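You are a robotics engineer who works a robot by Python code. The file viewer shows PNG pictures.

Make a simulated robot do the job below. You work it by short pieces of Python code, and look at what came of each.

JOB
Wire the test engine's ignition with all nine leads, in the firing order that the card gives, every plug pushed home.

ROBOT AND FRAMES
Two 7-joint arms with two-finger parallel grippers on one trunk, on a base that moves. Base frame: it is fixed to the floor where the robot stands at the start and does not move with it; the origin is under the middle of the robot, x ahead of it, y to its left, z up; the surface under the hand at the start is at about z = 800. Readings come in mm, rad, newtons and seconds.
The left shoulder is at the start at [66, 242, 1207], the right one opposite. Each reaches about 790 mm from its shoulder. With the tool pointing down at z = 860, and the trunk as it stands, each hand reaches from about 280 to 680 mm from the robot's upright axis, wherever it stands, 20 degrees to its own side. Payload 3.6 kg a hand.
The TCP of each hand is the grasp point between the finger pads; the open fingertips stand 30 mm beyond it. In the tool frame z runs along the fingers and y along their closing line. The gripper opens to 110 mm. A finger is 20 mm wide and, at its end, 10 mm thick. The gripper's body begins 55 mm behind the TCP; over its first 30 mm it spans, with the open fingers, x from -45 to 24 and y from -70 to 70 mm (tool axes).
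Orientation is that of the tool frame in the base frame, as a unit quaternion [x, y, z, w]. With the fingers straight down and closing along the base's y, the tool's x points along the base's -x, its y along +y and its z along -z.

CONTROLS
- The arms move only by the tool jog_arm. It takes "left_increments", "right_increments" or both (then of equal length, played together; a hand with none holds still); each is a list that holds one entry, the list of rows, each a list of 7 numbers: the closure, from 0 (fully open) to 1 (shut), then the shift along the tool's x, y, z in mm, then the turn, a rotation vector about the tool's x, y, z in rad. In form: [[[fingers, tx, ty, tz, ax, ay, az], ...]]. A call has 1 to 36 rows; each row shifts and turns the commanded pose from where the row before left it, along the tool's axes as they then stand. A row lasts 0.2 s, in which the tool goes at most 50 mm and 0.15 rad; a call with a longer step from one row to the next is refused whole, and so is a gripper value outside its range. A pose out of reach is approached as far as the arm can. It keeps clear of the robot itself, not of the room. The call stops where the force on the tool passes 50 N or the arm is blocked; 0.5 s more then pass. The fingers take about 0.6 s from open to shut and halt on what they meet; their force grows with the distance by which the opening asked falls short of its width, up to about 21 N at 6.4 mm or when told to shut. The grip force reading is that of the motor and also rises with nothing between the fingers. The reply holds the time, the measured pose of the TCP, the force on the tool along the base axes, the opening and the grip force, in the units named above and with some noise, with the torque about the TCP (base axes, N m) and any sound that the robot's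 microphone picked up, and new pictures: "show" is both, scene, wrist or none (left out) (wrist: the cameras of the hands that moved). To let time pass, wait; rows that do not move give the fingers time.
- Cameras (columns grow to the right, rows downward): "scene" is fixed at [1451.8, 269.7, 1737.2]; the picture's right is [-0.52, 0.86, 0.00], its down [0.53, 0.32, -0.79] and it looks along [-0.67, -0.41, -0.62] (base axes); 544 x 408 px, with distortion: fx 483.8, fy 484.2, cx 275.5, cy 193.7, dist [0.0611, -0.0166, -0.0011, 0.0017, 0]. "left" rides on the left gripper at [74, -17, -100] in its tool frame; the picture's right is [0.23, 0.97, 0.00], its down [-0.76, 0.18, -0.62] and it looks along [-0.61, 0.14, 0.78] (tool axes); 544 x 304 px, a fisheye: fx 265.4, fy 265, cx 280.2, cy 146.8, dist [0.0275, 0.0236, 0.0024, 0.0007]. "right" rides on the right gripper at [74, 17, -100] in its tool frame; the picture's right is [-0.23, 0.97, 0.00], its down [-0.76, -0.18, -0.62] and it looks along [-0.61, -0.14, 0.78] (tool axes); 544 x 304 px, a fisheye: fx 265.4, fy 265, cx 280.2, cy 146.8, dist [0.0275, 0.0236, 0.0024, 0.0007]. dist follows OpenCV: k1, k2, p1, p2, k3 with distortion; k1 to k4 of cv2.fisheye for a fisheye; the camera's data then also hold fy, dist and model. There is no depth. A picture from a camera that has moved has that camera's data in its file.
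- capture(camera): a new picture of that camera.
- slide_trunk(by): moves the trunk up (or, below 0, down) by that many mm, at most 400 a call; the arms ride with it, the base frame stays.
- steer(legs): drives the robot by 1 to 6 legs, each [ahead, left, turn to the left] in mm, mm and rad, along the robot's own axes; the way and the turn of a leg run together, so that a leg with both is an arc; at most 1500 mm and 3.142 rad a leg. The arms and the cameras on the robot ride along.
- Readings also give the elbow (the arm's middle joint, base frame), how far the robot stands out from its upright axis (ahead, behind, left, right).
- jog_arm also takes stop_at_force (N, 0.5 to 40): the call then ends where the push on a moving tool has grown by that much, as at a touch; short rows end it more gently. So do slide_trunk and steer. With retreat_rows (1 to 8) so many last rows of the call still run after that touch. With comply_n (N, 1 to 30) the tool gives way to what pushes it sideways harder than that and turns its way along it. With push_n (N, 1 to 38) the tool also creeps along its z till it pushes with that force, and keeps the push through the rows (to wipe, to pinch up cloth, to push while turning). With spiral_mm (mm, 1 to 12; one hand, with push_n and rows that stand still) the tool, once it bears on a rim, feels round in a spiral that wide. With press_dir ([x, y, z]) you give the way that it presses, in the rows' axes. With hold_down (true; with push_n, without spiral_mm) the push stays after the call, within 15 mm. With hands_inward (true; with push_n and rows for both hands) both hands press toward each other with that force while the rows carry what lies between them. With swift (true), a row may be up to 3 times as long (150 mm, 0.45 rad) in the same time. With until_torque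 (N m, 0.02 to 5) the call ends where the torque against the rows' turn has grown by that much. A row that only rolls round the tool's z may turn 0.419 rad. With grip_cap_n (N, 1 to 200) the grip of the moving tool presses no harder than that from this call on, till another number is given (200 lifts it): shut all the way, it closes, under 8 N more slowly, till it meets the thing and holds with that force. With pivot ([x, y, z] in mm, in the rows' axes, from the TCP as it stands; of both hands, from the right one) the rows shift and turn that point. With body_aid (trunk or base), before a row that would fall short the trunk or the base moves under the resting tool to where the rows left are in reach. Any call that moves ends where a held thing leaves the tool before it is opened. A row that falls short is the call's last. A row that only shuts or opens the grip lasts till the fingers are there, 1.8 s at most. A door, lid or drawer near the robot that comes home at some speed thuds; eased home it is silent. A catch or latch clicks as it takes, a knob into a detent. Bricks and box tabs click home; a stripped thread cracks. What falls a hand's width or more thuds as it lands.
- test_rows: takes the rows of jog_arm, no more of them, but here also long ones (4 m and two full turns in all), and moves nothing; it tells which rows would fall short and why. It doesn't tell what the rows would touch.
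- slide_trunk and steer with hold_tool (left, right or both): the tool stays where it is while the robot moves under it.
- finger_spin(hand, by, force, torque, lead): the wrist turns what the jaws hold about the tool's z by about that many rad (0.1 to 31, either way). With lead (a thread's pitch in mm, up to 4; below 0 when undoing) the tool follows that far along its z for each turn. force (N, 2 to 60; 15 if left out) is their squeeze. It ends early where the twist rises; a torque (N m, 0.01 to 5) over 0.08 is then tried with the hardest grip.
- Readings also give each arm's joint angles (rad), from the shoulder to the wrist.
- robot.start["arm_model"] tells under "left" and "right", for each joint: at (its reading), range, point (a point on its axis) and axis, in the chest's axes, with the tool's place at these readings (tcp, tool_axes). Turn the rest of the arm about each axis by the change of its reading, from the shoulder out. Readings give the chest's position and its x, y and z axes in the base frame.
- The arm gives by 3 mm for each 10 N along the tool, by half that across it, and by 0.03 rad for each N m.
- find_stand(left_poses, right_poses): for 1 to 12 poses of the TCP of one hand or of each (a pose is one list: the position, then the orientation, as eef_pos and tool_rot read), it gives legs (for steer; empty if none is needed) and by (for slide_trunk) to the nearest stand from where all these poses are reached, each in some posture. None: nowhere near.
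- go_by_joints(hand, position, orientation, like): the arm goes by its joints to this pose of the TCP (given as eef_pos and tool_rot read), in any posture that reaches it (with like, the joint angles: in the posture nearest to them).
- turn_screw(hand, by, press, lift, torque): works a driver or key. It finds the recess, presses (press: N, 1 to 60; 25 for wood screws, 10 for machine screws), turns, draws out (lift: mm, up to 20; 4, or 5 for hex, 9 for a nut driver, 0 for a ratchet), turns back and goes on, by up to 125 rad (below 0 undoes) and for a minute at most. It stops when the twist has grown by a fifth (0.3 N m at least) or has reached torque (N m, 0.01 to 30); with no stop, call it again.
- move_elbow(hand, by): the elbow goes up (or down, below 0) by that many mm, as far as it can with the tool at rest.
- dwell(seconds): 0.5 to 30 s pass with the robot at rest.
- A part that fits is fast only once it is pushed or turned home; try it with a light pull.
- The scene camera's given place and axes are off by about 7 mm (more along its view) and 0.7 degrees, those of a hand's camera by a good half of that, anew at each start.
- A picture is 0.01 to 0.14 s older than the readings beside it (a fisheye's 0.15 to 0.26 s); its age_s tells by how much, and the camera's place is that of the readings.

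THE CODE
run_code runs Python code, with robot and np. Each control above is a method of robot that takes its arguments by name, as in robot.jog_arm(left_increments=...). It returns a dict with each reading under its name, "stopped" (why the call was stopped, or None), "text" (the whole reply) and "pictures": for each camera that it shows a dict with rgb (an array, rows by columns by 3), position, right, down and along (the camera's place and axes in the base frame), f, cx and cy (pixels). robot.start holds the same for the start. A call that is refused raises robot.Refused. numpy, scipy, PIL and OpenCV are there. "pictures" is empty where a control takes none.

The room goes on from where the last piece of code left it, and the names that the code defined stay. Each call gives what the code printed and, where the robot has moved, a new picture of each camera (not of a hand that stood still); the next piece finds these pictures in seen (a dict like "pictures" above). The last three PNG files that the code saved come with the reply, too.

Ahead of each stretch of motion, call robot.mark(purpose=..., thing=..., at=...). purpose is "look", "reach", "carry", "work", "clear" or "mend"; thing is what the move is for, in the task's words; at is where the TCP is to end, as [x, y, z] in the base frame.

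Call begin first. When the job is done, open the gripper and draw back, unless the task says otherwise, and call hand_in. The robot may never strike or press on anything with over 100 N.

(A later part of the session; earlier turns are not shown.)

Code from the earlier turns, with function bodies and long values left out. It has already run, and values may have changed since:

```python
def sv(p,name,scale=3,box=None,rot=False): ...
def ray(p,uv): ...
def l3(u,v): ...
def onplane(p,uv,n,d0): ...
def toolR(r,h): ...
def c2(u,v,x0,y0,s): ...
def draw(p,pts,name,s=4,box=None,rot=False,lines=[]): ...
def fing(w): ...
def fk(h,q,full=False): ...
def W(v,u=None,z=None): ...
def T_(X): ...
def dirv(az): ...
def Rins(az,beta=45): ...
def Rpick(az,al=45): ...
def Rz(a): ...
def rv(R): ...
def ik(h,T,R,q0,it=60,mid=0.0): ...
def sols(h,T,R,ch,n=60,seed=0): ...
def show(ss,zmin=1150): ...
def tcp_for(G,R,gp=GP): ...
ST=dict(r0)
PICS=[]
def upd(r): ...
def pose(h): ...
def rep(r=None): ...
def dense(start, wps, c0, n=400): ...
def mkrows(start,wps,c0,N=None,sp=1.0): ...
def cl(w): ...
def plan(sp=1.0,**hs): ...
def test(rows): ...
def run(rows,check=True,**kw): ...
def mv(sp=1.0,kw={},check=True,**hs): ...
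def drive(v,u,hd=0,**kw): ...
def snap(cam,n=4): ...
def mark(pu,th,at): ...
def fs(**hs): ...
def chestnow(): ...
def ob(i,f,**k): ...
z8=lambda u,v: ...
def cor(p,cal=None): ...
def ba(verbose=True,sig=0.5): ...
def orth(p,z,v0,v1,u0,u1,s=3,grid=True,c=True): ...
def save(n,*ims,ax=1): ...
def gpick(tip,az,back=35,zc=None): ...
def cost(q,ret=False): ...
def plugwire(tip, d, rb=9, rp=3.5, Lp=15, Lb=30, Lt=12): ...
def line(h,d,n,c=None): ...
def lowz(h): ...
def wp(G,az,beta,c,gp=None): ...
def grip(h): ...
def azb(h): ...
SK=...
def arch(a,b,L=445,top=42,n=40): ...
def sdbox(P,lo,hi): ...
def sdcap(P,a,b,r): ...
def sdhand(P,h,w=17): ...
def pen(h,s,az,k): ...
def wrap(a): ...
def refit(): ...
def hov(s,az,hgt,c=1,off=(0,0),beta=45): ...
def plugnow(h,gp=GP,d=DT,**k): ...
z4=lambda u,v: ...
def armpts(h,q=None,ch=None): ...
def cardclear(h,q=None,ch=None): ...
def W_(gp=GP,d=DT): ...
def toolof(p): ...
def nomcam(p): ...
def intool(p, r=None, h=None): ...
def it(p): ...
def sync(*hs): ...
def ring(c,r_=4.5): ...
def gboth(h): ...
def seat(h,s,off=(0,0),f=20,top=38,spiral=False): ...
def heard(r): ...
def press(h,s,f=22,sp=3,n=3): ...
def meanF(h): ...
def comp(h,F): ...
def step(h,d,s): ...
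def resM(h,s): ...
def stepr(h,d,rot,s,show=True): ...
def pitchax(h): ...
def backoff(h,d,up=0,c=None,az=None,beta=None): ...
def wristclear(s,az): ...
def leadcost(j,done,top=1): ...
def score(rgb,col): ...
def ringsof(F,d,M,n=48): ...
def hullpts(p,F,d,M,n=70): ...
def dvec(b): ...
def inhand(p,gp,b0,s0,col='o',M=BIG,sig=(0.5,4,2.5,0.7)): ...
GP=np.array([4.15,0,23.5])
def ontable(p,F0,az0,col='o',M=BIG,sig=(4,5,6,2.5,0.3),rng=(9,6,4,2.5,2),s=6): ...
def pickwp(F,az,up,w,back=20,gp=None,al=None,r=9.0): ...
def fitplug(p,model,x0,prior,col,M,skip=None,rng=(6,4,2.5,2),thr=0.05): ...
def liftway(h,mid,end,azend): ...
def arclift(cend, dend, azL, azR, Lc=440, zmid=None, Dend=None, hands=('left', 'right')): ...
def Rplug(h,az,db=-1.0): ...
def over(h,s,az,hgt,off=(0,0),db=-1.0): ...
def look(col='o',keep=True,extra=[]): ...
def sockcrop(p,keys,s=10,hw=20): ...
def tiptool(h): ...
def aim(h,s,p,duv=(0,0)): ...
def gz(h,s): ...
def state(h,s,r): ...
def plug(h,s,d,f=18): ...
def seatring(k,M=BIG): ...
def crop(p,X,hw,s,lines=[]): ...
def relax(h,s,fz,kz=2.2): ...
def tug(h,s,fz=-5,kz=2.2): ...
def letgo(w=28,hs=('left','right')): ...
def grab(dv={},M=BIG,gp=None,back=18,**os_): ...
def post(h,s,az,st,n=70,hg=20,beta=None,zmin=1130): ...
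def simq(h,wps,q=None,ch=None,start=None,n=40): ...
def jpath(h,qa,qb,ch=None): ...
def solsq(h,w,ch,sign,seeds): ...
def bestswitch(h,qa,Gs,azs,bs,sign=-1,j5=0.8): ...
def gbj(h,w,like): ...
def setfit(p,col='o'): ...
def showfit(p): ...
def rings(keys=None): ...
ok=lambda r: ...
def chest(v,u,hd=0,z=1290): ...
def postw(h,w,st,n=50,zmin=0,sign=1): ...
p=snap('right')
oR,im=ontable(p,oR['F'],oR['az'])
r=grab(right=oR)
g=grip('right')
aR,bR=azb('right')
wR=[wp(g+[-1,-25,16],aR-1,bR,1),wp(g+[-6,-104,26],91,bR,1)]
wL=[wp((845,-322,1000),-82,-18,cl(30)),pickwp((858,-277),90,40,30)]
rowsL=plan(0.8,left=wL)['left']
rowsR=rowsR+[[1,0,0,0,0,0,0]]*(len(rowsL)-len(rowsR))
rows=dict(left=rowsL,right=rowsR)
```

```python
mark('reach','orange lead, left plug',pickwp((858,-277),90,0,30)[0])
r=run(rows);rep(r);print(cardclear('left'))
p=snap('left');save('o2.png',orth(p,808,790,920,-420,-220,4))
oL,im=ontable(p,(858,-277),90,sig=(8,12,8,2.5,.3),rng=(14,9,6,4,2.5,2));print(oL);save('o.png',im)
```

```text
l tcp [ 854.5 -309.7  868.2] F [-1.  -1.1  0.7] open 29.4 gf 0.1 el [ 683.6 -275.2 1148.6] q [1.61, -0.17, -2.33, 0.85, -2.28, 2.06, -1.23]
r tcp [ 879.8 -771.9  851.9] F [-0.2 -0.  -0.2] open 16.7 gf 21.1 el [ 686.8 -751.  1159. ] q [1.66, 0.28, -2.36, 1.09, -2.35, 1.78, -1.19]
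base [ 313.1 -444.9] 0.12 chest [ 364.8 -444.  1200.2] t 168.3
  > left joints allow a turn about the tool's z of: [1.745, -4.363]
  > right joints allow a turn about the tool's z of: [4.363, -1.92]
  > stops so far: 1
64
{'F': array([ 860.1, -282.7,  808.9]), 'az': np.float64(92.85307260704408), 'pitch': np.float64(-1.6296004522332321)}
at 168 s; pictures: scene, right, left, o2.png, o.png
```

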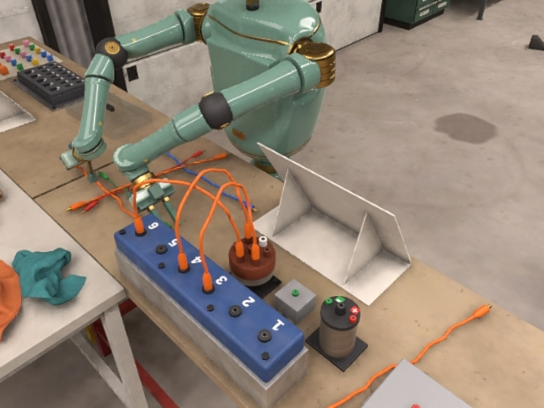

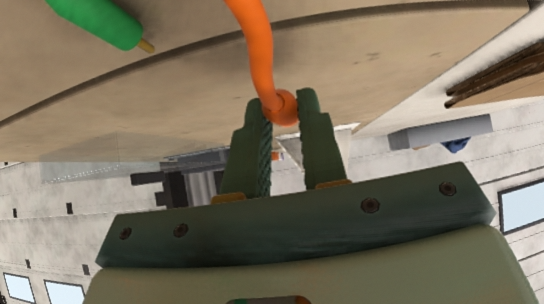

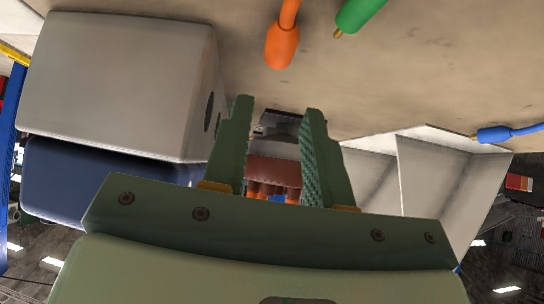

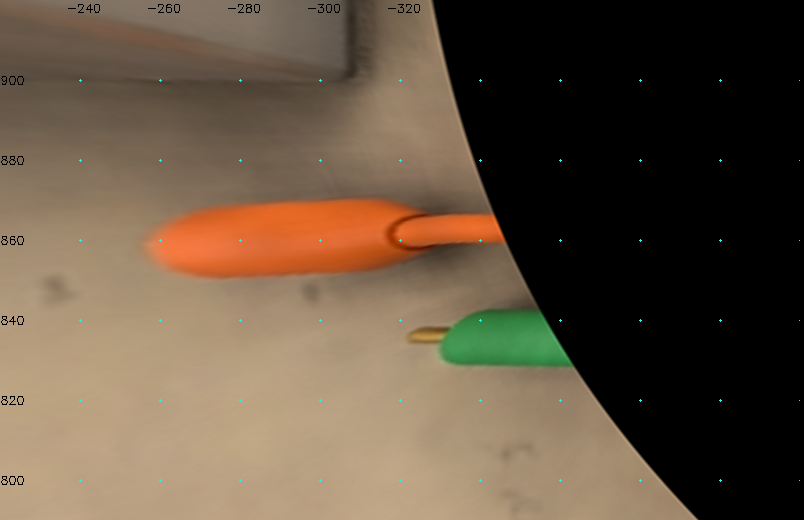

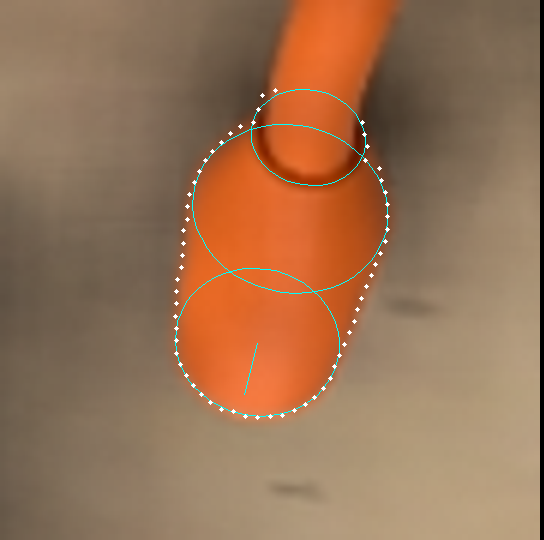

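```python
r=grab(left=oL);rep(r);print(cardclear('left'),azb('left'),azb('right'))
post('left','C2',-70,(322,0,0,1290));post('right','T5',80,(322,0,0,1290))
post('left','C2',-70,(322,-60,0,1290));post('right','T5',80,(322,-60,0,1290))
```

```text
left low 800.7 Fz -0.1
left G [ 861.9 -304.3  808.2] low 799.5 s 23.7 open 16.4 F [-1.7 -1.1  4. ]
l tcp [ 862.7 -319.   827. ] F [-1.7 -1.1  4. ] open 16.4 gf 21.2 el [ 645.8 -326.9 1076.6] q [1.34, -0.34, -2.26, 0.28, -2.43, 2.06, -1.46]
r tcp [ 879.4 -772.1  852.1] F [-0.5  0.6  0.6] open 16.7 gf 20.6 el [ 687.1 -747.3 1161.4] q [1.65, 0.28, -2.36, 1.09, -2.35, 1.78, -1.19]
base [ 313.1 -444.9] 0.12 chest [ 364.1 -443.9 1199.9] t 170.5
  > left joints allow a turn about the tool's z of: [1.571, -4.538]
  > stops so far: 1
69 (np.float64(-86.9450131447288), np.float64(-47.996646268855756)) (np.float64(91.21842509401695), np.float64(-47.98991370953742))
left C2 -70 (322, 0, 0, 1290)
    [1.32, 0.36, -1.49, 0.79, 2.32, -1.03, 2.32] [ 655.3  326.  1194.9] 0.54 110
    [1.34, 0.36, -1.55, 0.78, 2.37, -1.01, 2.3] [ 656.7  326.  1199.2] 0.49 113
    [1.4, 0.36, -1.73, 0.78, 2.54, -0.95, 2.22] [ 661.   325.1 1213.4] 0.32 125
    [1.42, 0.36, -1.78, 0.78, 2.59, -0.93, 2.2] [ 662.2  324.4 1217.3] 0.27 128
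    [1.06, 0.23, -0.68, 0.78, -2.24, 1.4, -1.47] [ 637.7  295.6 1137.8] 0.62 45
    [1.14, 0.31, -0.98, 0.78, -1.92, 1.26, -1.4] [ 643.7  312.7 1156.8] 0.71 71
    [1.26, 0.36, -1.34, 0.78, -1.54, 1.1, -1.37] [ 651.8  323.9 1183.2] 0.75 99
    [1.45, 0.35, -1.86, 0.79, -0.94, 0.9, -1.46] [ 664.   323.  1223.7] 0.7 133
right T5 80 (322, 0, 0, 1290)
    [1.33, 0.65, -1.74, 1.54, 2.03, -0.69, 2.53] [ 619.7 -407.5 1202.9] 0.48 108
    [1.37, 0.64, -1.8, 1.54, 2.07, -0.65, 2.5] [ 623.  -406.3 1210.6] 0.5 110
    [1.41, 0.64, -1.87, 1.54, 2.12, -0.61, 2.46] [ 627.  -404.1 1219.7] 0.54 111
    [1.42, 0.63, -1.88, 1.54, 2.13, -0.6, 2.45] [ 627.9 -403.5 1221.8] 0.55 112
    [1.47, 0.62, -1.96, 1.54, 2.2, -0.55, 2.39] [ 632.6 -400.  1232.7] 0.6 113
    [1.05, 0.64, -1.32, 1.54, -1.82, 0.97, -1.0] [ 593.5 -405.6 1145.7] 0.97 95
    [1.46, 0.62, -1.94, 1.54, -1.24, 0.56, -1.02] [ 631.7 -400.7 1230.5] 0.62 113
    [1.47, 0.62, -1.96, 1.54, -1.22, 0.55, -1.03] [ 632.7 -399.9 1232.8] 0.6 113
    [1.49, 0.61, -1.98, 1.54, -1.19, 0.54, -1.04] [ 633.8 -398.9 1235.6] 0.58 114
    [1.56, 0.58, -2.09, 1.54, -1.03, 0.47, -1.11] [ 640.3 -392.3 1251.1] 0.47 116
    [1.79, 0.4, -2.51, 1.54, 0.07, 0.33, -1.9] [ 662.4 -347.6 1307.9] 0.06 122
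left C2 -70 (322, -60, 0, 1290)
    [1.32, 0.45, -1.49, 0.76, 2.42, -1.11, 2.22] [ 646.9  292.9 1197.4] 0.44 95
    [1.4, 0.45, -1.73, 0.76, 2.64, -1.03, 2.12] [ 652.5  291.9 1215.2] 0.22 111
    [1.43, 0.44, -1.82, 0.76, 2.73, -1.01, 2.09] [ 654.4  290.7 1221.3] 0.13 117
    [1.06, 0.32, -0.64, 0.76, -2.21, 1.47, -1.6] [ 632.9  263.2 1141.7] 0.65 31
    [1.14, 0.4, -0.96, 0.76, -1.88, 1.33, -1.53] [ 637.   280.3 1160.8] 0.72 55
    [1.43, 0.45, -1.81, 0.76, -0.96, 1.01, -1.59] [ 654.1  291.3 1220.7] 0.72 116
    [1.62, 0.34, -2.44, 0.76, -0.19, 0.92, -1.85] [ 668.6  267.2 1260.7] 0.13 149
right T5 80 (322, -60, 0, 1290)
    [1.27, 0.51, -1.65, 1.49, 1.85, -0.73, 2.73] [ 634.3 -428.5 1182.7] 0.27 112
    [1.3, 0.51, -1.7, 1.49, 1.88, -0.69, 2.71] [ 637.5 -427.7 1190.2] 0.29 113
    [1.31, 0.51, -1.72, 1.49, 1.89, -0.68, 2.71] [ 638.2 -427.5 1192. ] 0.29 114
    [1.42, 0.48, -1.88, 1.49, 2.0, -0.56, 2.63] [ 648.3 -422.1 1216.6] 0.37 117
    [1.52, 0.45, -2.03, 1.49, 2.14, -0.46, 2.52] [ 656.6 -413.5 1239.2] 0.48 119
    [1.53, 0.45, -2.05, 1.49, 2.16, -0.44, 2.5] [ 657.4 -412.4 1241.6] 0.5 120
    [1.66, 0.36, -2.27, 1.49, 2.59, -0.3, 2.14] [ 668.  -391.7 1274.9] 0.27 122
    [1.13, 0.51, -1.45, 1.5, -1.84, 0.88, -0.83] [ 620.4 -428.1 1152.7] 0.91 106
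    [1.77, 0.25, -2.49, 1.49, 0.17, 0.26, -1.84] [ 675.3 -361.1 1306.2] 0.08 123
at 171 s; pictures: scene, left
```

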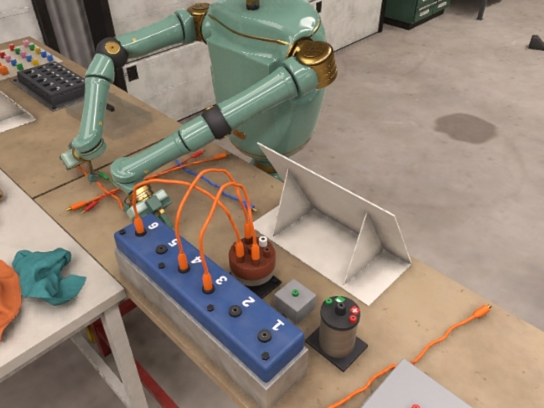

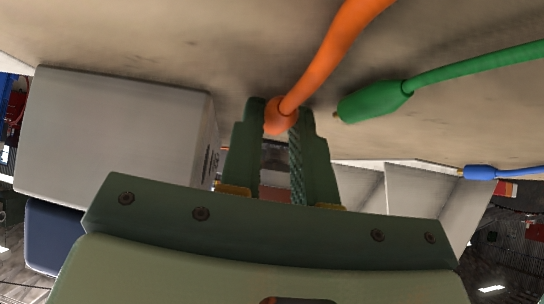

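```python
ww=arclift((800,-550,975),-108,-78,80)
for h in ww:
    print(h,[np.round(T_(w[0]+w[1]@GP)).tolist() for w in ww[h]])
    for q,e in simq(h,ww[h],n=6): pt,t=armpts(h,q);print('  ',np.round(q,2).tolist(),round(e,1),pt[3],pt[5],cardclear(h,q))
rows=plan(0.85,**ww);print(len(rows['left']),test(rows))
```

```text
left [[862.0, -307.0, 825.0], [864.0, -315.0, 856.0], [864.0, -337.0, 893.0], [858.0, -375.0, 941.0], [842.0, -420.0, 975.0]]
   [1.33, -0.35, -2.27, 0.27, -2.43, 2.06, -1.46] 0.2 [ 642.5 -328.6 1076.1] [ 870.1 -459.8  954.3] 70
   [1.59, 0.03, -2.01, 0.99, -2.32, 1.94, -1.13] 0.0 [ 691.9 -217.2 1147.7] [ 869.4 -413.8 1030.8] 43
   [1.61, 0.26, -1.79, 1.24, -2.24, 1.8, -1.04] 0.0 [ 689.6 -149.2 1161.1] [ 867.2 -365.2 1085.9] 51
   [1.56, 0.42, -1.58, 1.4, -2.15, 1.66, -0.96] 0.0 [ 676.3 -101.1 1153.5] [ 859.  -323.7 1123.8] 43
   [1.45, 0.53, -1.37, 1.55, -2.05, 1.48, -0.86] 0.3 [ 658.3  -68.3 1130.3] [ 839.8 -293.6 1140.9] 19
   [1.27, 0.59, -1.19, 1.7, -1.98, 1.24, -0.75] 0.3 [ 636.1  -50.  1092.4] [ 811.7 -276.9 1130.9] -23
right [[879.0, -784.0, 850.0], [861.0, -777.0, 878.0], [828.0, -758.0, 909.0], [782.0, -722.0, 948.0], [758.0, -680.0, 975.0]]
   [1.66, 0.28, -2.36, 1.1, -2.36, 1.78, -1.19] 0.0 [ 687.8 -751.8 1161.7] [ 877.2 -630.9  979.3] 464
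   [1.78, 0.53, -2.2, 1.34, -2.24, 1.66, -1.21] 0.0 [ 666.  -821.2 1201.3] [ 869.9 -677.5 1054.6] 495
   [1.83, 0.77, -2.05, 1.54, -2.09, 1.57, -1.23] 0.0 [ 625.7 -883.8 1213. ] [ 844.4 -728.  1105.2] 513
   [1.81, 1.0, -1.91, 1.72, -1.9, 1.47, -1.23] 0.2 [ 576.1 -932.4 1208.1] [ 806.1 -771.9 1136.7] 513
   [1.73, 1.19, -1.77, 1.88, -1.67, 1.3, -1.21] 0.2 [ 527.2 -963.9 1195.6] [ 764.1 -805.  1146.6] 513
   [1.6, 1.31, -1.67, 1.97, -1.36, 1.05, -1.26] 0.3 [ 493.  -978.6 1183.1] [ 732.1 -824.1 1131. ] 513
15 every row is in reach
at 171 s; pictures: scene
```

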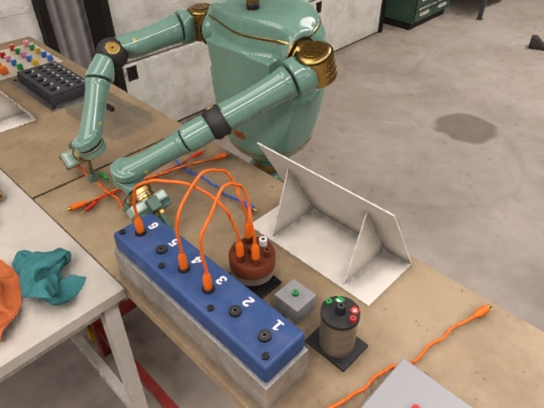

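```python
mark('carry','orange lead for cylinder 2',wp(SK['T5']+[0,0,20],80,42,1)[0])
r=mv(0.7,**{h:ww[h][:2] for h in ww});print(r['stopped'],cardclear('left'),ST['left_elbow'])
if not r['stopped']:
    r=upd(robot.slide_trunk(by=90));rep(r);print(cardclear('left'))
    w2={h:[(w[0]+[0,0,90],w[1],1) for w in ww[h][2:]] for h in ww}
    for h in w2:
        for q,e in simq(h,w2[h],n=4): pt,t=armpts(h,q);print('  ',np.round(q,2).tolist(),round(e,1),pt[3],pt[5],cardclear(h,q))
```

```text
None 47 [633.4, -337.1, 1158.3]
l tcp [ 865.3 -318.4  967. ] F [ 0.2  0.7 -0.4] open 16.4 gf 21.1 el [ 673.3 -220.5 1265.3] q [1.63, 0.02, -2.18, 0.92, -1.95, 1.69, -1.12]
r tcp [ 862.2 -771.5  991.5] F [ 0.1 -0.4 -0.9] open 16.7 gf 20.8 el [ 640.4 -826.4 1301.9] q [1.75, 0.55, -2.21, 1.29, -2.08, 1.57, -1.26]
base [ 313.2 -444.9] 0.12 chest [ 342.6 -444.3 1290.1] t 174.2
  > stops so far: 1
155
   [1.63, 0.02, -2.18, 0.93, -1.95, 1.69, -1.11] 0.0 [ 673.6 -220.5 1267.1] [ 870.4 -392.1 1142. ] 155
   [1.68, 0.27, -1.95, 1.2, -1.85, 1.49, -1.0] 0.0 [ 669.5 -144.2 1288.7] [ 863.9 -339.5 1199.9] 172
   [1.62, 0.47, -1.73, 1.4, -1.74, 1.28, -0.88] 0.0 [ 652.9  -87.5 1278. ] [ 844.7 -299.  1229.9] 162
   [1.46, 0.59, -1.53, 1.59, -1.66, 0.99, -0.76] 0.0 [ 631.8  -51.2 1240.9] [ 812.  -276.9 1220.9] 124
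   [1.75, 0.54, -2.21, 1.29, -2.08, 1.57, -1.26] 0.0 [ 642.1 -826.3 1302.3] [ 862.4 -697.  1166.4] 519
   [1.79, 0.83, -2.04, 1.53, -1.89, 1.47, -1.28] 0.0 [ 591.7 -898.2 1310.4] [ 824.5 -754.9 1215.5] 551
   [1.74, 1.09, -1.87, 1.76, -1.66, 1.32, -1.25] 0.0 [ 532.1 -949.  1297.4] [ 772.1 -799.  1236.9] 551
   [1.58, 1.24, -1.72, 1.88, -1.32, 1.05, -1.3] 0.0 [ 489.9 -971.7 1277.1] [ 732.4 -824.1 1220.9] 551
at 174 s; pictures: scene, right, left
```

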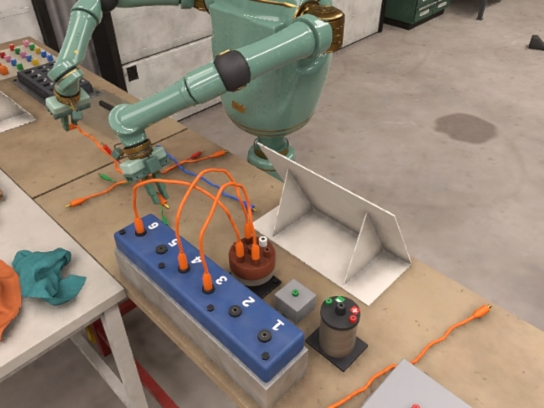

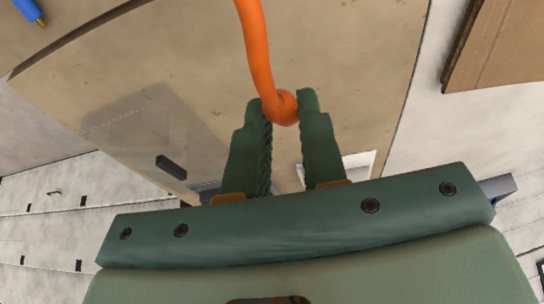

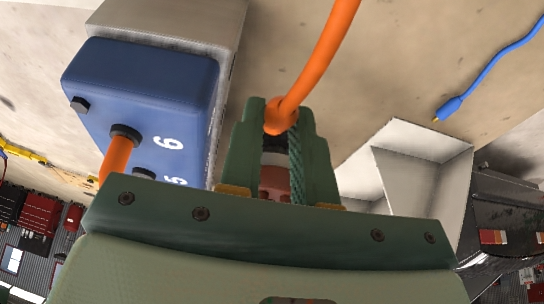

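```python
w3={'left':[w2['left'][0],wp((866,-372,1080),-78,20,1),wp((873,-385,1222),-70,42,1)],
    'right':[w2['right'][0],wp((785,-712,1085),83,20,1),wp((733,-585,1222),80,42,1)]}
for h in w3:
    for q,e in simq(h,w3[h],n=4): pt,t=armpts(h,q);print('  ',np.round(q,2).tolist(),round(e,1),pt[3],pt[5],cardclear(h,q))
r=mv(0.85,**w3);rep(r);look()
```

```text
[1.63, 0.02, -2.18, 0.93, -1.95, 1.69, -1.11] 0.0 [ 673.6 -220.5 1267.1] [ 870.4 -392.1 1142. ] 155
   [1.68, 0.28, -1.94, 1.21, -1.84, 1.49, -0.99] 0.0 [ 669.1 -142.4 1290. ] [ 863.7 -338.4 1203. ] 173
   [1.72, 0.48, -1.7, 1.41, -1.71, 1.36, -0.86] 0.0 [ 651.2  -84.  1306.1] [ 848.8 -294.4 1283. ] 187
   [1.76, 0.63, -1.47, 1.54, -1.59, 1.24, -0.69] 0.0 [ 627.9  -40.9 1324.2] [ 823.1 -247.9 1377.9] 205
   [1.75, 0.54, -2.21, 1.29, -2.08, 1.57, -1.26] 0.0 [ 642.1 -826.3 1302.3] [ 862.4 -697.  1166.4] 519
   [1.81, 0.87, -2.01, 1.57, -1.86, 1.46, -1.28] 0.0 [ 582.8 -907.1 1312.3] [ 817.7 -761.9 1225.8] 551
   [1.87, 1.11, -1.81, 1.84, -1.59, 1.41, -1.19] 0.0 [ 524.9 -951.9 1319.5] [ 760.9 -785.1 1304.4] 551
   [1.92, 1.1, -1.6, 2.06, -1.37, 1.22, -0.82] 0.0 [ 525.6 -949.3 1334.1] [ 707.8 -728.8 1377.9] 529
l tcp [ 868.2 -368.8 1238.6] F [-0.5  0.1 -0.6] open 16.4 gf 20.7 el [ 629.   -44.1 1323.5] q [1.75, 0.62, -1.45, 1.52, -1.6, 1.25, -0.7]
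r tcp [ 730.6 -604.5 1236.6] F [-0.8 -0.3 -0.6] open 16.5 gf 20.8 el [ 522.2 -946.2 1331.5] q [1.9, 1.1, -1.58, 2.06, -1.38, 1.22, -0.82]
base [ 313.1 -444.9] 0.12 chest [ 341.1 -443.8 1290.7] t 178.2
  > left joints allow a turn about the tool's z of: [2.269, -3.665]
  > right joints allow a turn about the tool's z of: [3.84, -2.094]
  > stops so far: 1
left e,tilt,s,y [-0.0, 0.5, 19.4, 0.3] table pitch -0.9 e by height -0.5
right e,tilt,s,y [0.5, -3.0, 19.1, -0.3] table pitch 3.7 e by height 0.6
at 178 s; pictures: scene, right, left, o.png
```

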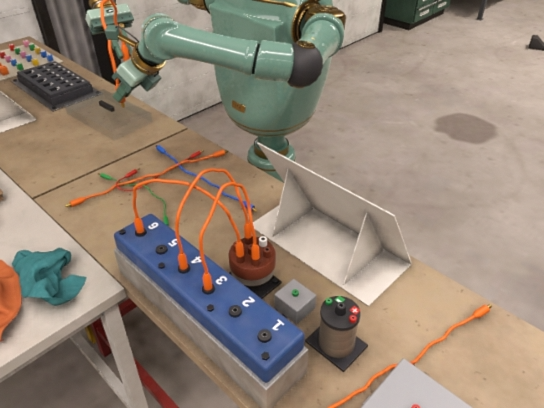

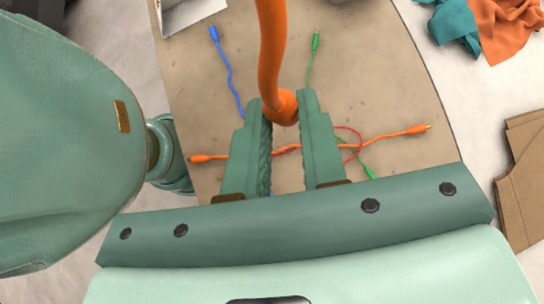

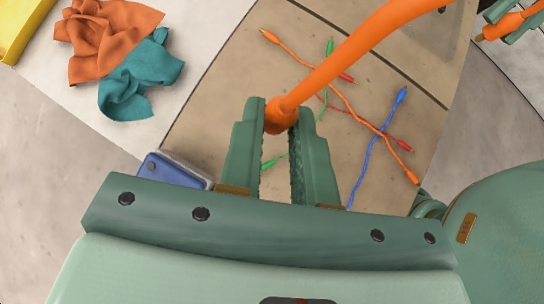

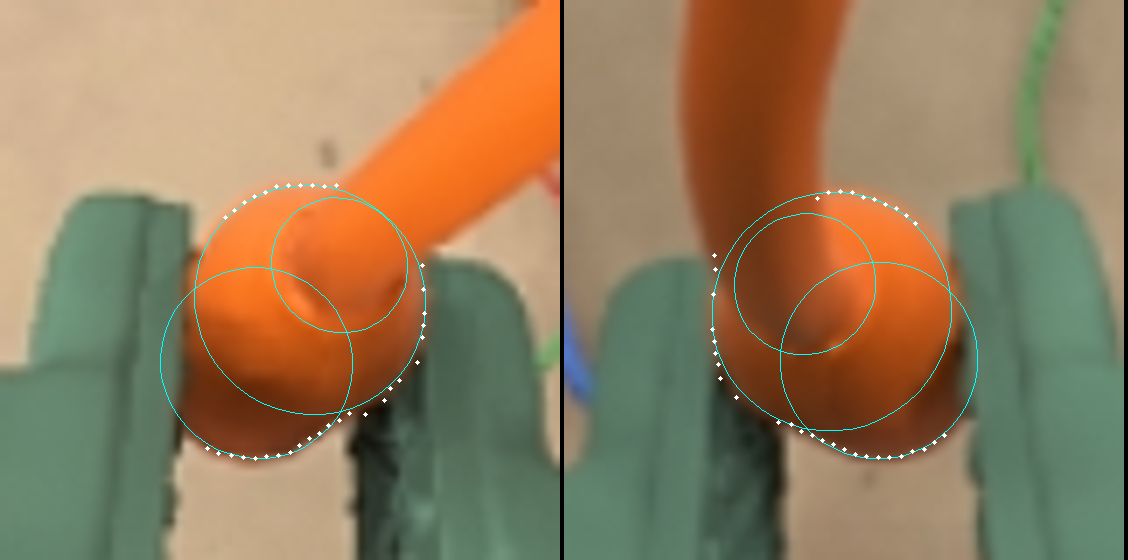

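```python
pl=PICS[-2];pr=PICS[-1];ps=snap('scene')
save('o.png',orth(pl,805,440,1030,-780,-190,1.4),orth(pr,805,440,1030,-780,-190,1.4))
sv(ps,'o2.png',7,(55,130,270,240))
```

```text
at 178 s; pictures: o.png, o2.png
```

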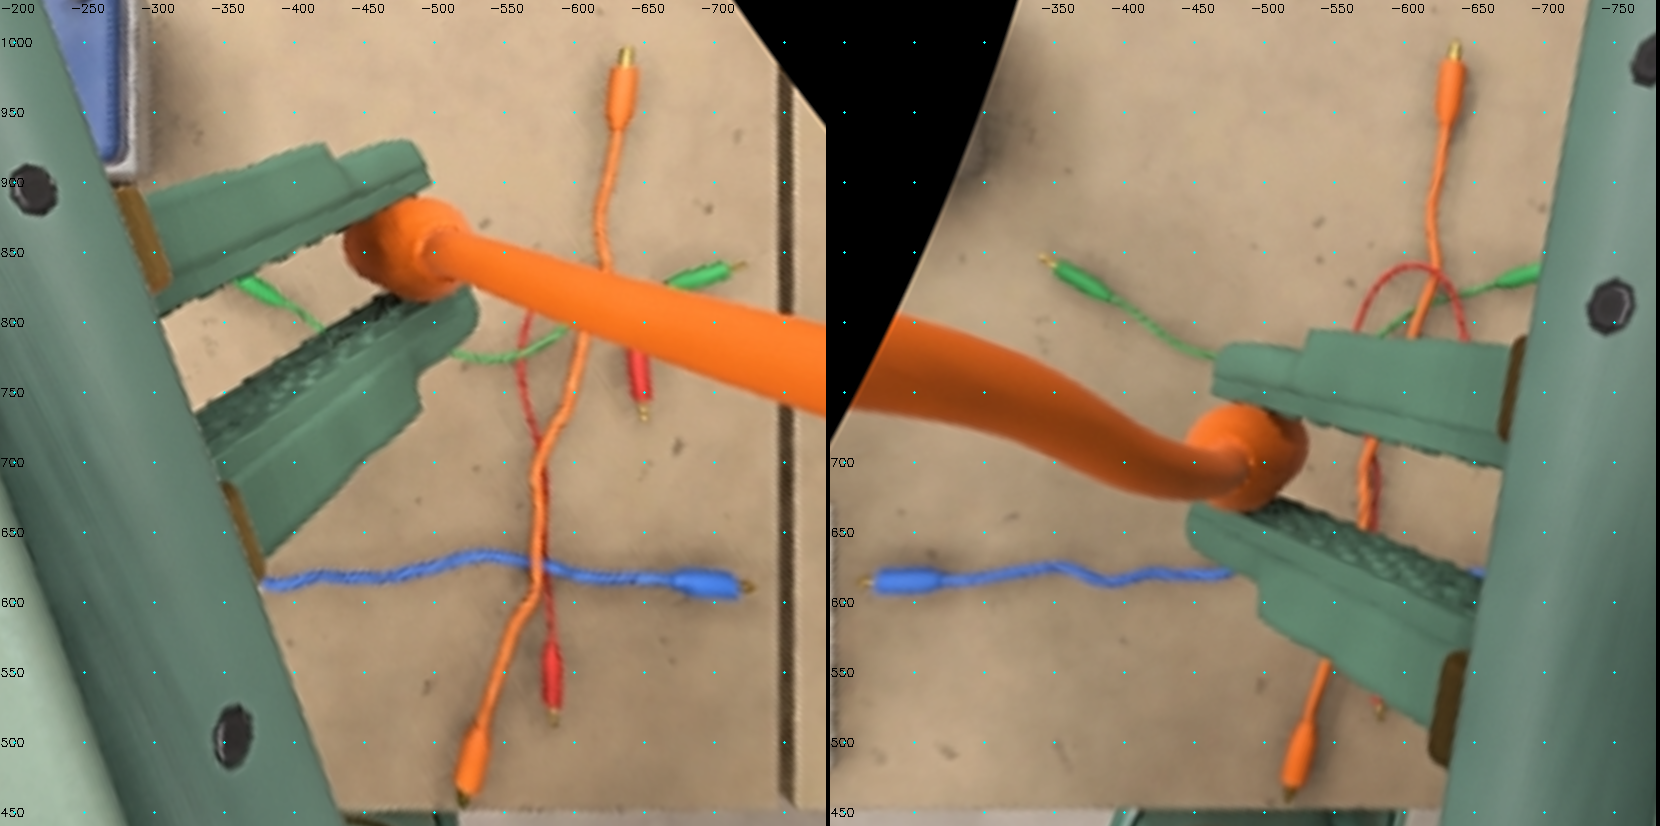

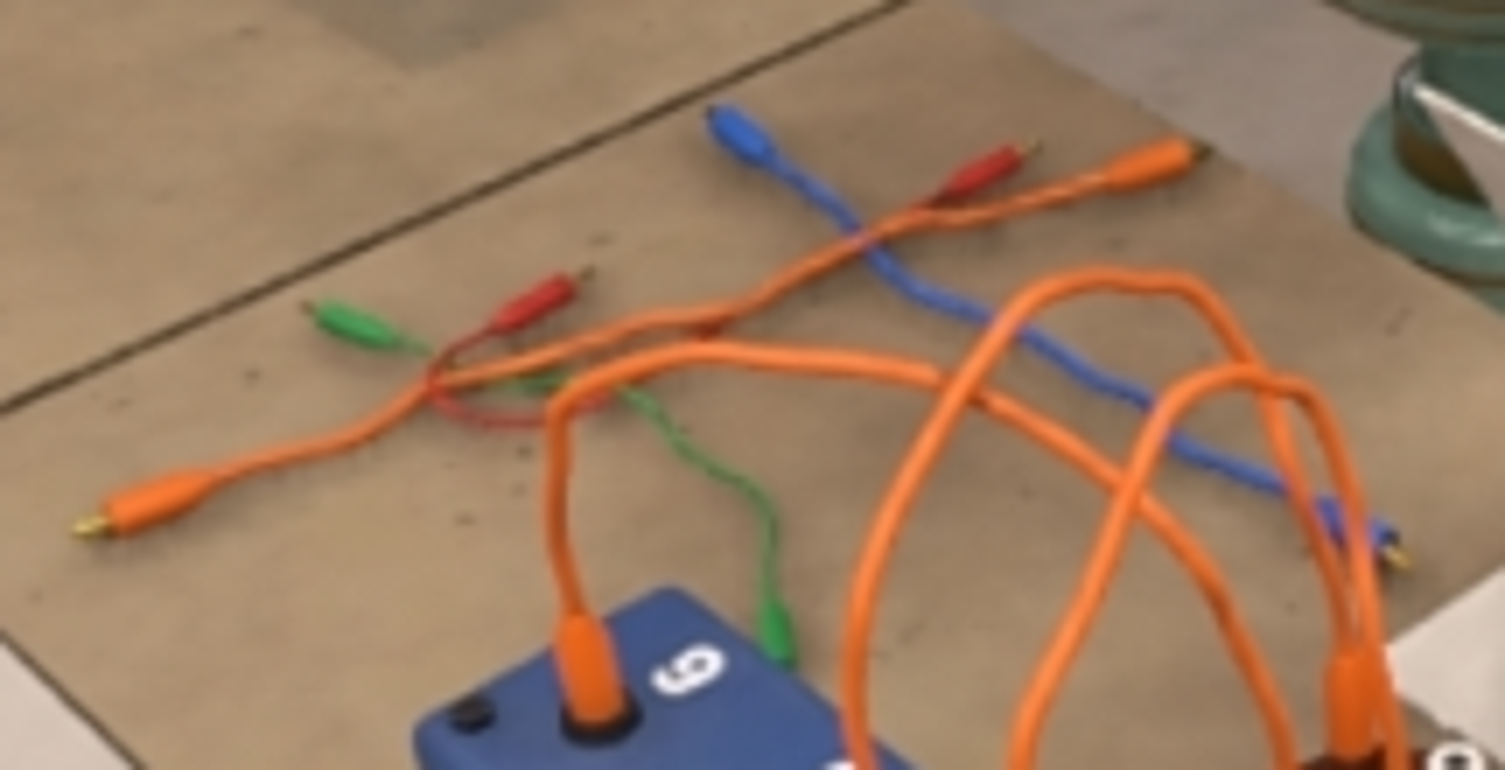

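```python
q=cor(ps)
def onu(q,uv,u):
    d=T_(ray(q,np.array(uv,float)));c=T_(q['position']);return c+d*(u-c[1])/d[1]
f=lambda x,y:(55+x/7,130+y/7)
print('lead4',[onu(q,f(*a),-66) for a in[(860,620),(950,400),(1040,295),(1110,278),(1190,290),(1260,370),(1320,540)]])
print('lead3',[onu(q,f(*a),8) for a in[(1030,720),(1140,470),(1190,390),(1250,375),(1310,405),(1360,520),(1390,720)]])
print(T_(pose('left')[0]+pose('left')[1]@tiptool('left')),T_(pose('right')[0]+pose('right')[1]@tiptool('right')))
```

```text
lead4 [array([ 967.5,  -66. , 1086.2]), array([ 926.7,  -66. , 1144.3]), array([ 891.4,  -66. , 1163.3]), array([ 865.8,  -66. , 1156.4]), array([ 836.2,  -66. , 1137. ]), array([ 810.8,  -66. , 1093.1]), array([ 789.6,  -66. , 1010.8])]
lead3 [array([ 963.6,    8. , 1091.6]), array([ 917.5,    8. , 1154.3]), array([ 897.8,    8. , 1171.2]), array([ 876.1,    8. , 1164.7]), array([ 854.6,    8. , 1142.4]), array([ 837.3,    8. , 1089.5]), array([ 828.3,    8. , 1002.3])]
[ 874.1 -387.2 1185.7] [ 733.9 -584.2 1186.7]
at 178 s; pictures: none, as the robot has not moved
```

```python
r=drive(320,-10,0);rep(r)
for h,s,az in(('left','C2',-70),('right','T5',80)):
    w=over(h,s,az,40);print(h,T_(w[0]+w[1]@GP))
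```

```text
l tcp [ 876.8   59.8 1237.8] F [-0.9  0.6  0.2] open 16.4 gf 21.5 el [ 639.7  383.9 1322.3] q [1.75, 0.62, -1.45, 1.52, -1.6, 1.25, -0.7]
r tcp [ 737.  -173.7 1235.9] F [ 0.8  0.3 -0.2] open 16.5 gf 20.6 el [ 526.7 -519.2 1333.5] q [1.9, 1.1, -1.58, 2.06, -1.38, 1.22, -0.82]
base [321.5  -7. ] -0.28 chest [ 350.   -10.8 1290.4] t 181.5
  > stops so far: 1
left [ 971.    98.8 1023.2]
right [822.3 -61.2 993.6]
at 182 s; pictures: scene, right, left
```

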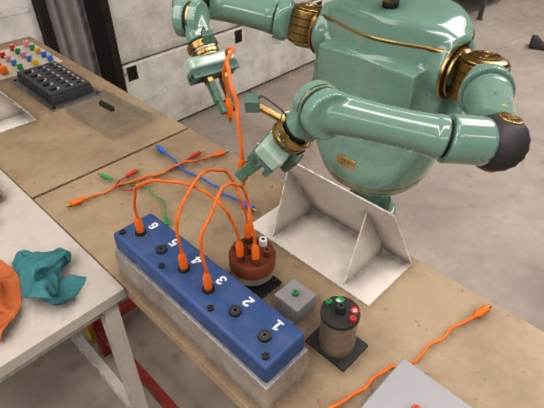

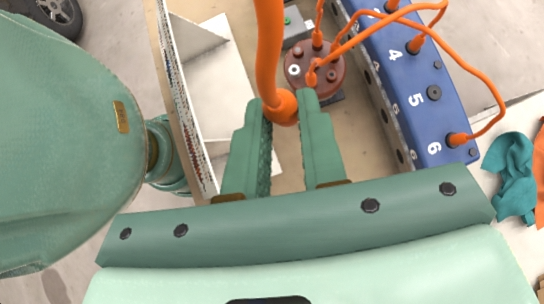

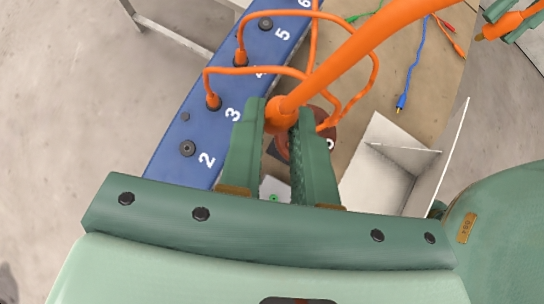

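```python
oL_=over('left','C2',-70,40);oR_=over('right','T5',80,36)
ww={'left':[(W(940,85,1195)-oL_[1]@GP,oL_[1],1),(W(968,98,1085)-oL_[1]@GP,oL_[1],1),oL_],
    'right':[(W(795,-118,1175)-oR_[1]@GP,oR_[1],1),(W(819,-92,1050)-oR_[1]@GP,oR_[1],1),oR_]}
for h in ww:
    for q,e in simq(h,ww[h],n=4): pt,t=armpts(h,q);print('  ',np.round(q,2).tolist(),round(e,1),pt[3],pt[5],cardclear(h,q))
mark('carry','orange lead for cylinder 2',oR_[0])
r=mv(0.6,**ww);rep(r);print(cardclear('left'),cardclear('right'))
pl=snap('left');pr=snap('right')
save('o.png',sockcrop(pl,['C2']),sockcrop(pr,['T5']),showfit(pl),showfit(pr))
```

```text
[1.75, 0.62, -1.45, 1.52, -1.61, 1.25, -0.69] 0.0 [ 640.5  386.7 1322.5] [ 834.   179.  1379.4] 225
   [1.69, 0.57, -1.46, 1.22, -1.53, 1.31, -1.0] 0.0 [ 649.4  372.9 1306.7] [ 893.3  222.4 1347.6] 211
   [1.55, 0.52, -1.47, 1.07, -1.51, 1.22, -1.14] 0.0 [ 655.4  359.4 1265. ] [ 915.9  233.  1265.4] 178
   [1.4, 0.46, -1.45, 0.94, -1.48, 1.12, -1.26] 0.0 [ 655.6  342.  1221.2] [ 921.4  234.7 1180.2] 138
   [1.9, 1.1, -1.58, 2.06, -1.38, 1.22, -0.82] 0.0 [ 529.3 -517.7 1331.5] [ 713.5 -299.1 1376.7] 248
   [1.81, 0.86, -1.66, 1.84, -1.46, 1.15, -0.82] 0.0 [ 590.4 -470.1 1325.2] [ 775.3 -247.5 1331.6] 225
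   [1.64, 0.77, -1.72, 1.76, -1.52, 0.97, -0.83] 0.2 [ 610.3 -450.9 1283.7] [ 793.2 -230.9 1240.1] 169
   [1.48, 0.63, -1.77, 1.63, -1.58, 0.8, -0.79] 0.3 [ 631.5 -414.5 1239.9] [ 798.7 -194.  1155.4] 135
l tcp [ 963.8  113.7 1038.3] F [ 0.1 -0.1  0.2] open 16.4 gf 20.5 el [ 654.2  337.6 1219.7] q [1.39, 0.46, -1.44, 0.94, -1.49, 1.12, -1.26]
r tcp [ 817.6  -78.8 1005.5] F [-0.5 -0.7  0.3] open 16.5 gf 21.1 el [ 631.  -416.8 1236.1] q [1.46, 0.63, -1.74, 1.63, -1.6, 0.82, -0.78]
base [321.4  -7.3] -0.28 chest [ 349.5  -10.7 1290.7] t 185.3
  > left joints allow a turn about the tool's z of: [1.745, -4.363]
  > right joints allow a turn about the tool's z of: [3.665, -2.094]
  > stops so far: 1
137 134
at 185 s; pictures: scene, right, left, o.png
```

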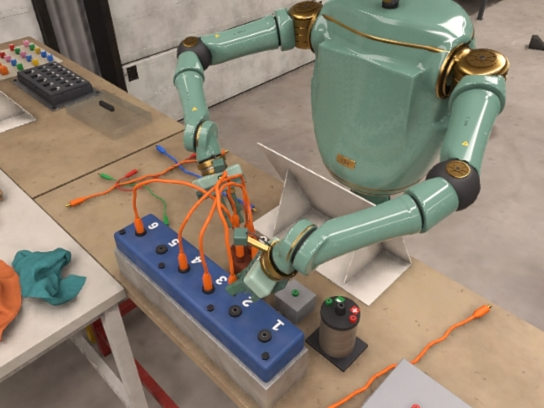

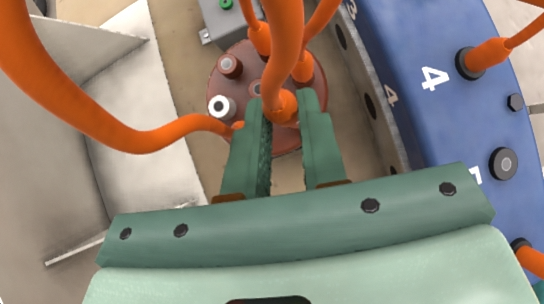

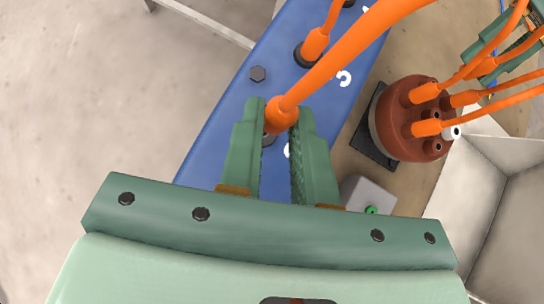

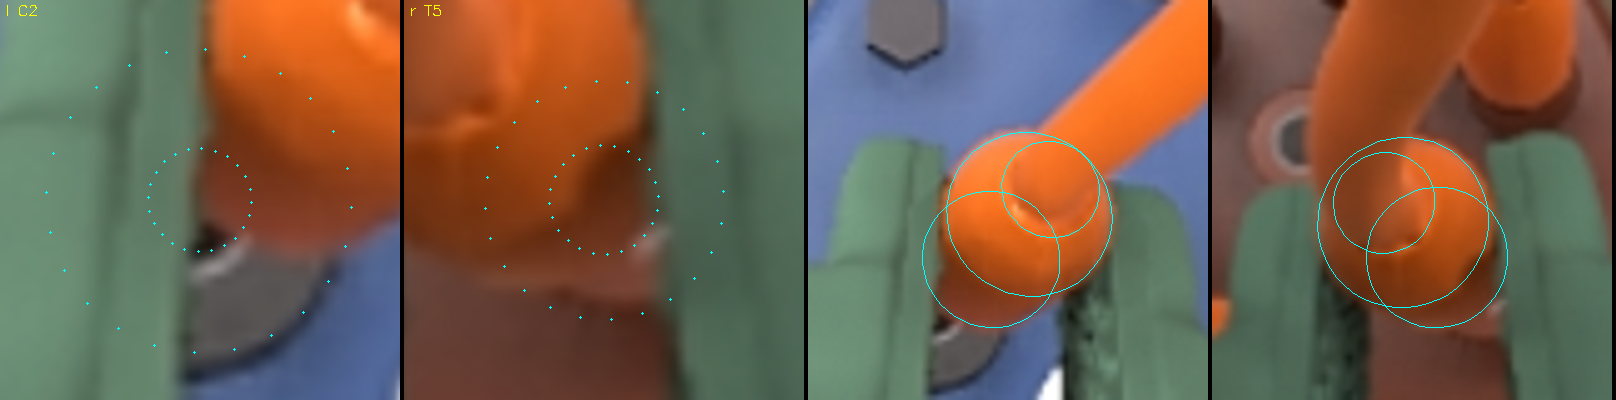

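```python
a=sockcrop(pr,['T1','T2','TC','C5'])
b=sockcrop(pl,['C2','T1','T2','mod'])
save('o.png',a,b,ax=0)
```

```text
at 185 s; pictures: o.png
```

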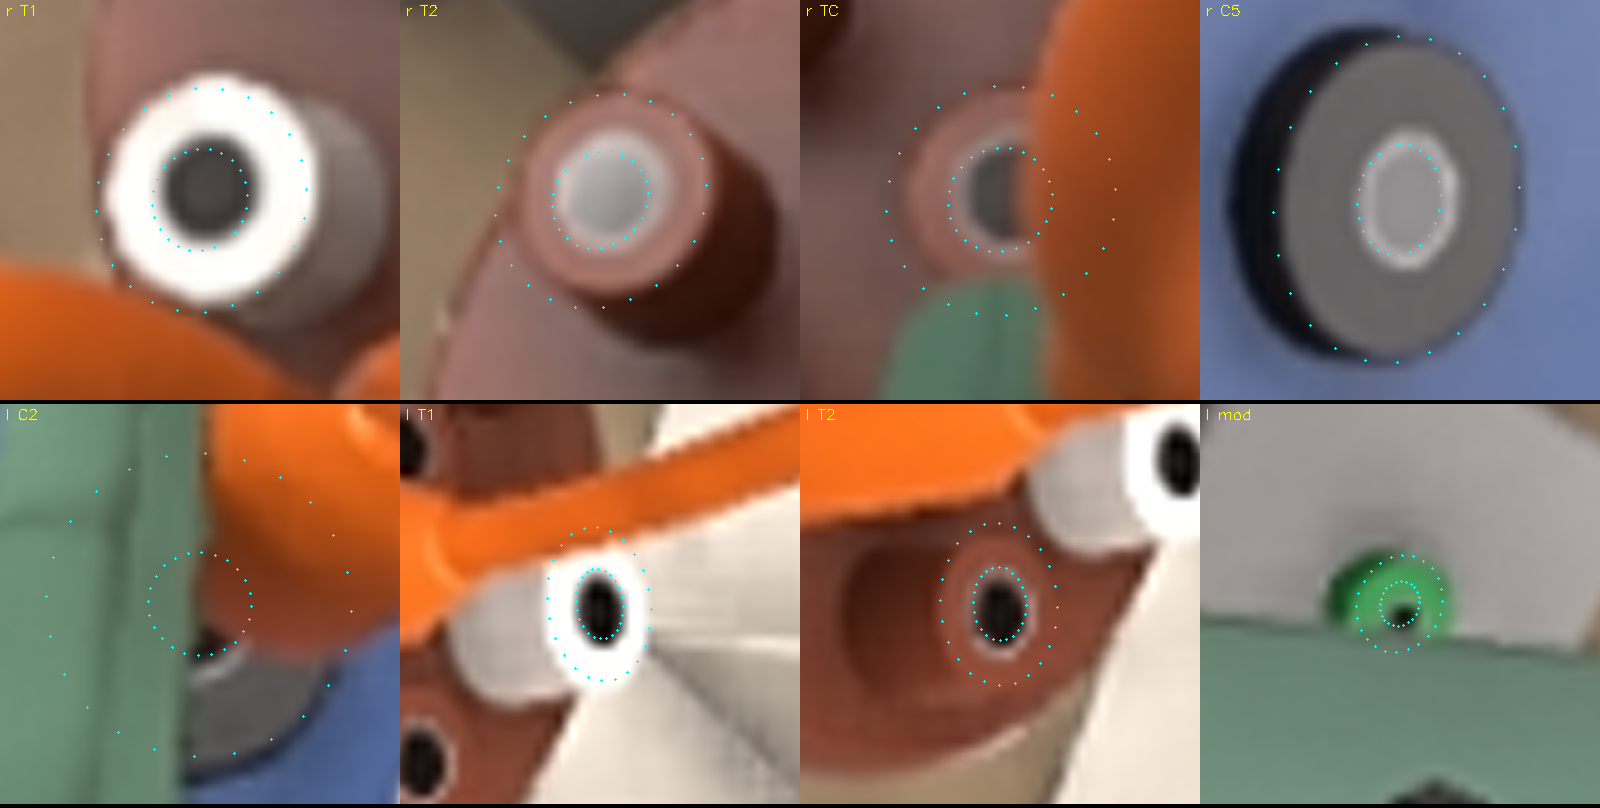

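```python
dR=aim('right','T5',pr,(1.1,-1.1));dL=aim('left','C2',pl,(-0.7,1.1))
r=plug('right','T5',dR)
if ok(r):
    tug('right','T5')
    r=plug('left','C2',dL)
    if ok(r): tug('left','C2')
```

```text
right T5 seen off [1.1 0.5 0. ] aim [  1.5   1.  -35.5] axis lean deg [-0.3 -1.3]
left C2 seen off [0.  1.1 0. ] aim [  1.9   1.5 -40.2] axis lean deg [-0.3  0.9]
right T5 proud 0.1 G off [0.9 0.3] F [-2.5 -1.8  1.9] resM [0.09, 0.01, -0.01] ['heard: snap', "stopped in row 15 (right hand): the force on the tool changed by as much as was asked; the commanded pose now lies on the row's line, as far along as the tool got"]
right T5 proud 0.2 G off [ 1. -0.] F [ 0.   1.  -6.3] resM [-0.0, -0.01, -0.0] []
left C2 proud -2.5 G off [ 1.2 -0.9] F [-0.8 -0.6  2.1] resM [0.01, -0.07, -0.01] ['heard: snap', "stopped in row 16 (left hand): the force on the tool changed by as much as was asked; the commanded pose now lies on the row's line, as far along as the tool got"]
left C2 proud -2.6 G off [0.7 0.2] F [-1.2 -0.5 -5.5] resM [-0.06, 0.03, -0.04] []
at 197 s; pictures: scene, right, left
```

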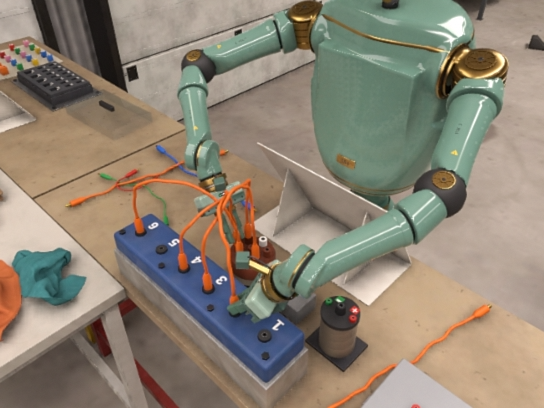

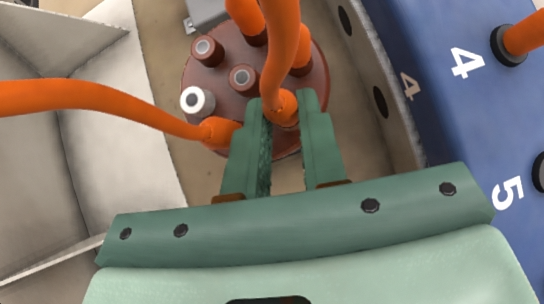

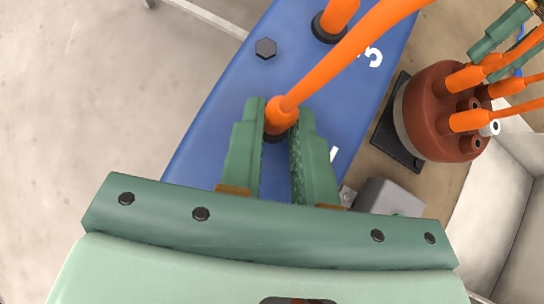

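```python
mark('clear','orange lead for cylinder 2',W(770,-230,1060))
letgo(26)
wR=[backoff('right',45,4),wp((795,-175,1030),72,30,cl(28)),wp((745,-240,1060),45,10,cl(28))]
wL=[backoff('left',45,6),wp((915,185,1110),-68,30,cl(30)),wp((800,150,1235),-55,10,cl(30))]
for h,w in(('left',wL),('right',wR)):
    for q,e in simq(h,w,n=5): pt,t=armpts(h,q);print('  ',np.round(q,2).tolist(),round(e,1),pt[3],pt[5],cardclear(h,q))
rows=plan(0.8,left=wL,right=wR);print(len(rows['left']),test(rows))
```

```text
open [26.3, 26.1] ['stops so far: 1']
   [1.29, 0.39, -1.41, 0.79, -1.46, 1.07, -1.4] 0.0 [ 653.4  319.6 1191.5] [ 921.5  233.8 1123.8] 103
   [1.43, 0.61, -1.48, 1.1, -1.52, 1.17, -1.22] 0.0 [ 637.3  384.4 1237. ] [ 903.5  275.5 1203.6] 171
   [1.65, 0.76, -1.58, 1.34, -1.63, 1.35, -1.05] 0.0 [ 617.5  422.1 1292.1] [ 873.8  287.4 1292.2] 223
   [1.88, 0.79, -1.67, 1.56, -1.75, 1.57, -0.77] 0.0 [ 605.2  429.5 1345.5] [ 830.7  250.  1373.4] 252
   [2.1, 0.71, -1.7, 1.71, -1.79, 1.84, -0.53] 0.0 [ 601.8  410.3 1399.5] [ 776.4  183.7 1444.5] 270
   [1.35, 0.59, -1.74, 1.52, -1.58, 0.75, -0.86] 0.0 [ 628.  -405.2 1206.3] [ 800.3 -195.8 1105.2] 113
   [1.51, 0.79, -1.77, 1.74, -1.62, 0.87, -0.78] 0.0 [ 602.5 -457.  1254.5] [ 783.6 -245.9 1174.5] 129
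   [1.69, 0.96, -1.85, 1.91, -1.74, 1.02, -0.59] 0.0 [ 568.3 -493.5 1291.7] [ 754.1 -282.6 1222.6] 139
   [1.82, 1.01, -1.92, 2.03, -1.88, 1.21, -0.34] 0.0 [ 552.7 -504.6 1314.8] [ 731.7 -285.6 1254. ] 147
   [1.91, 1.0, -1.97, 2.1, -1.98, 1.4, -0.1] 0.2 [ 554.3 -501.4 1330.7] [ 715.9 -269.2 1269.7] 145
12 every row is in reach
at 197 s; pictures: scene, right, left
```

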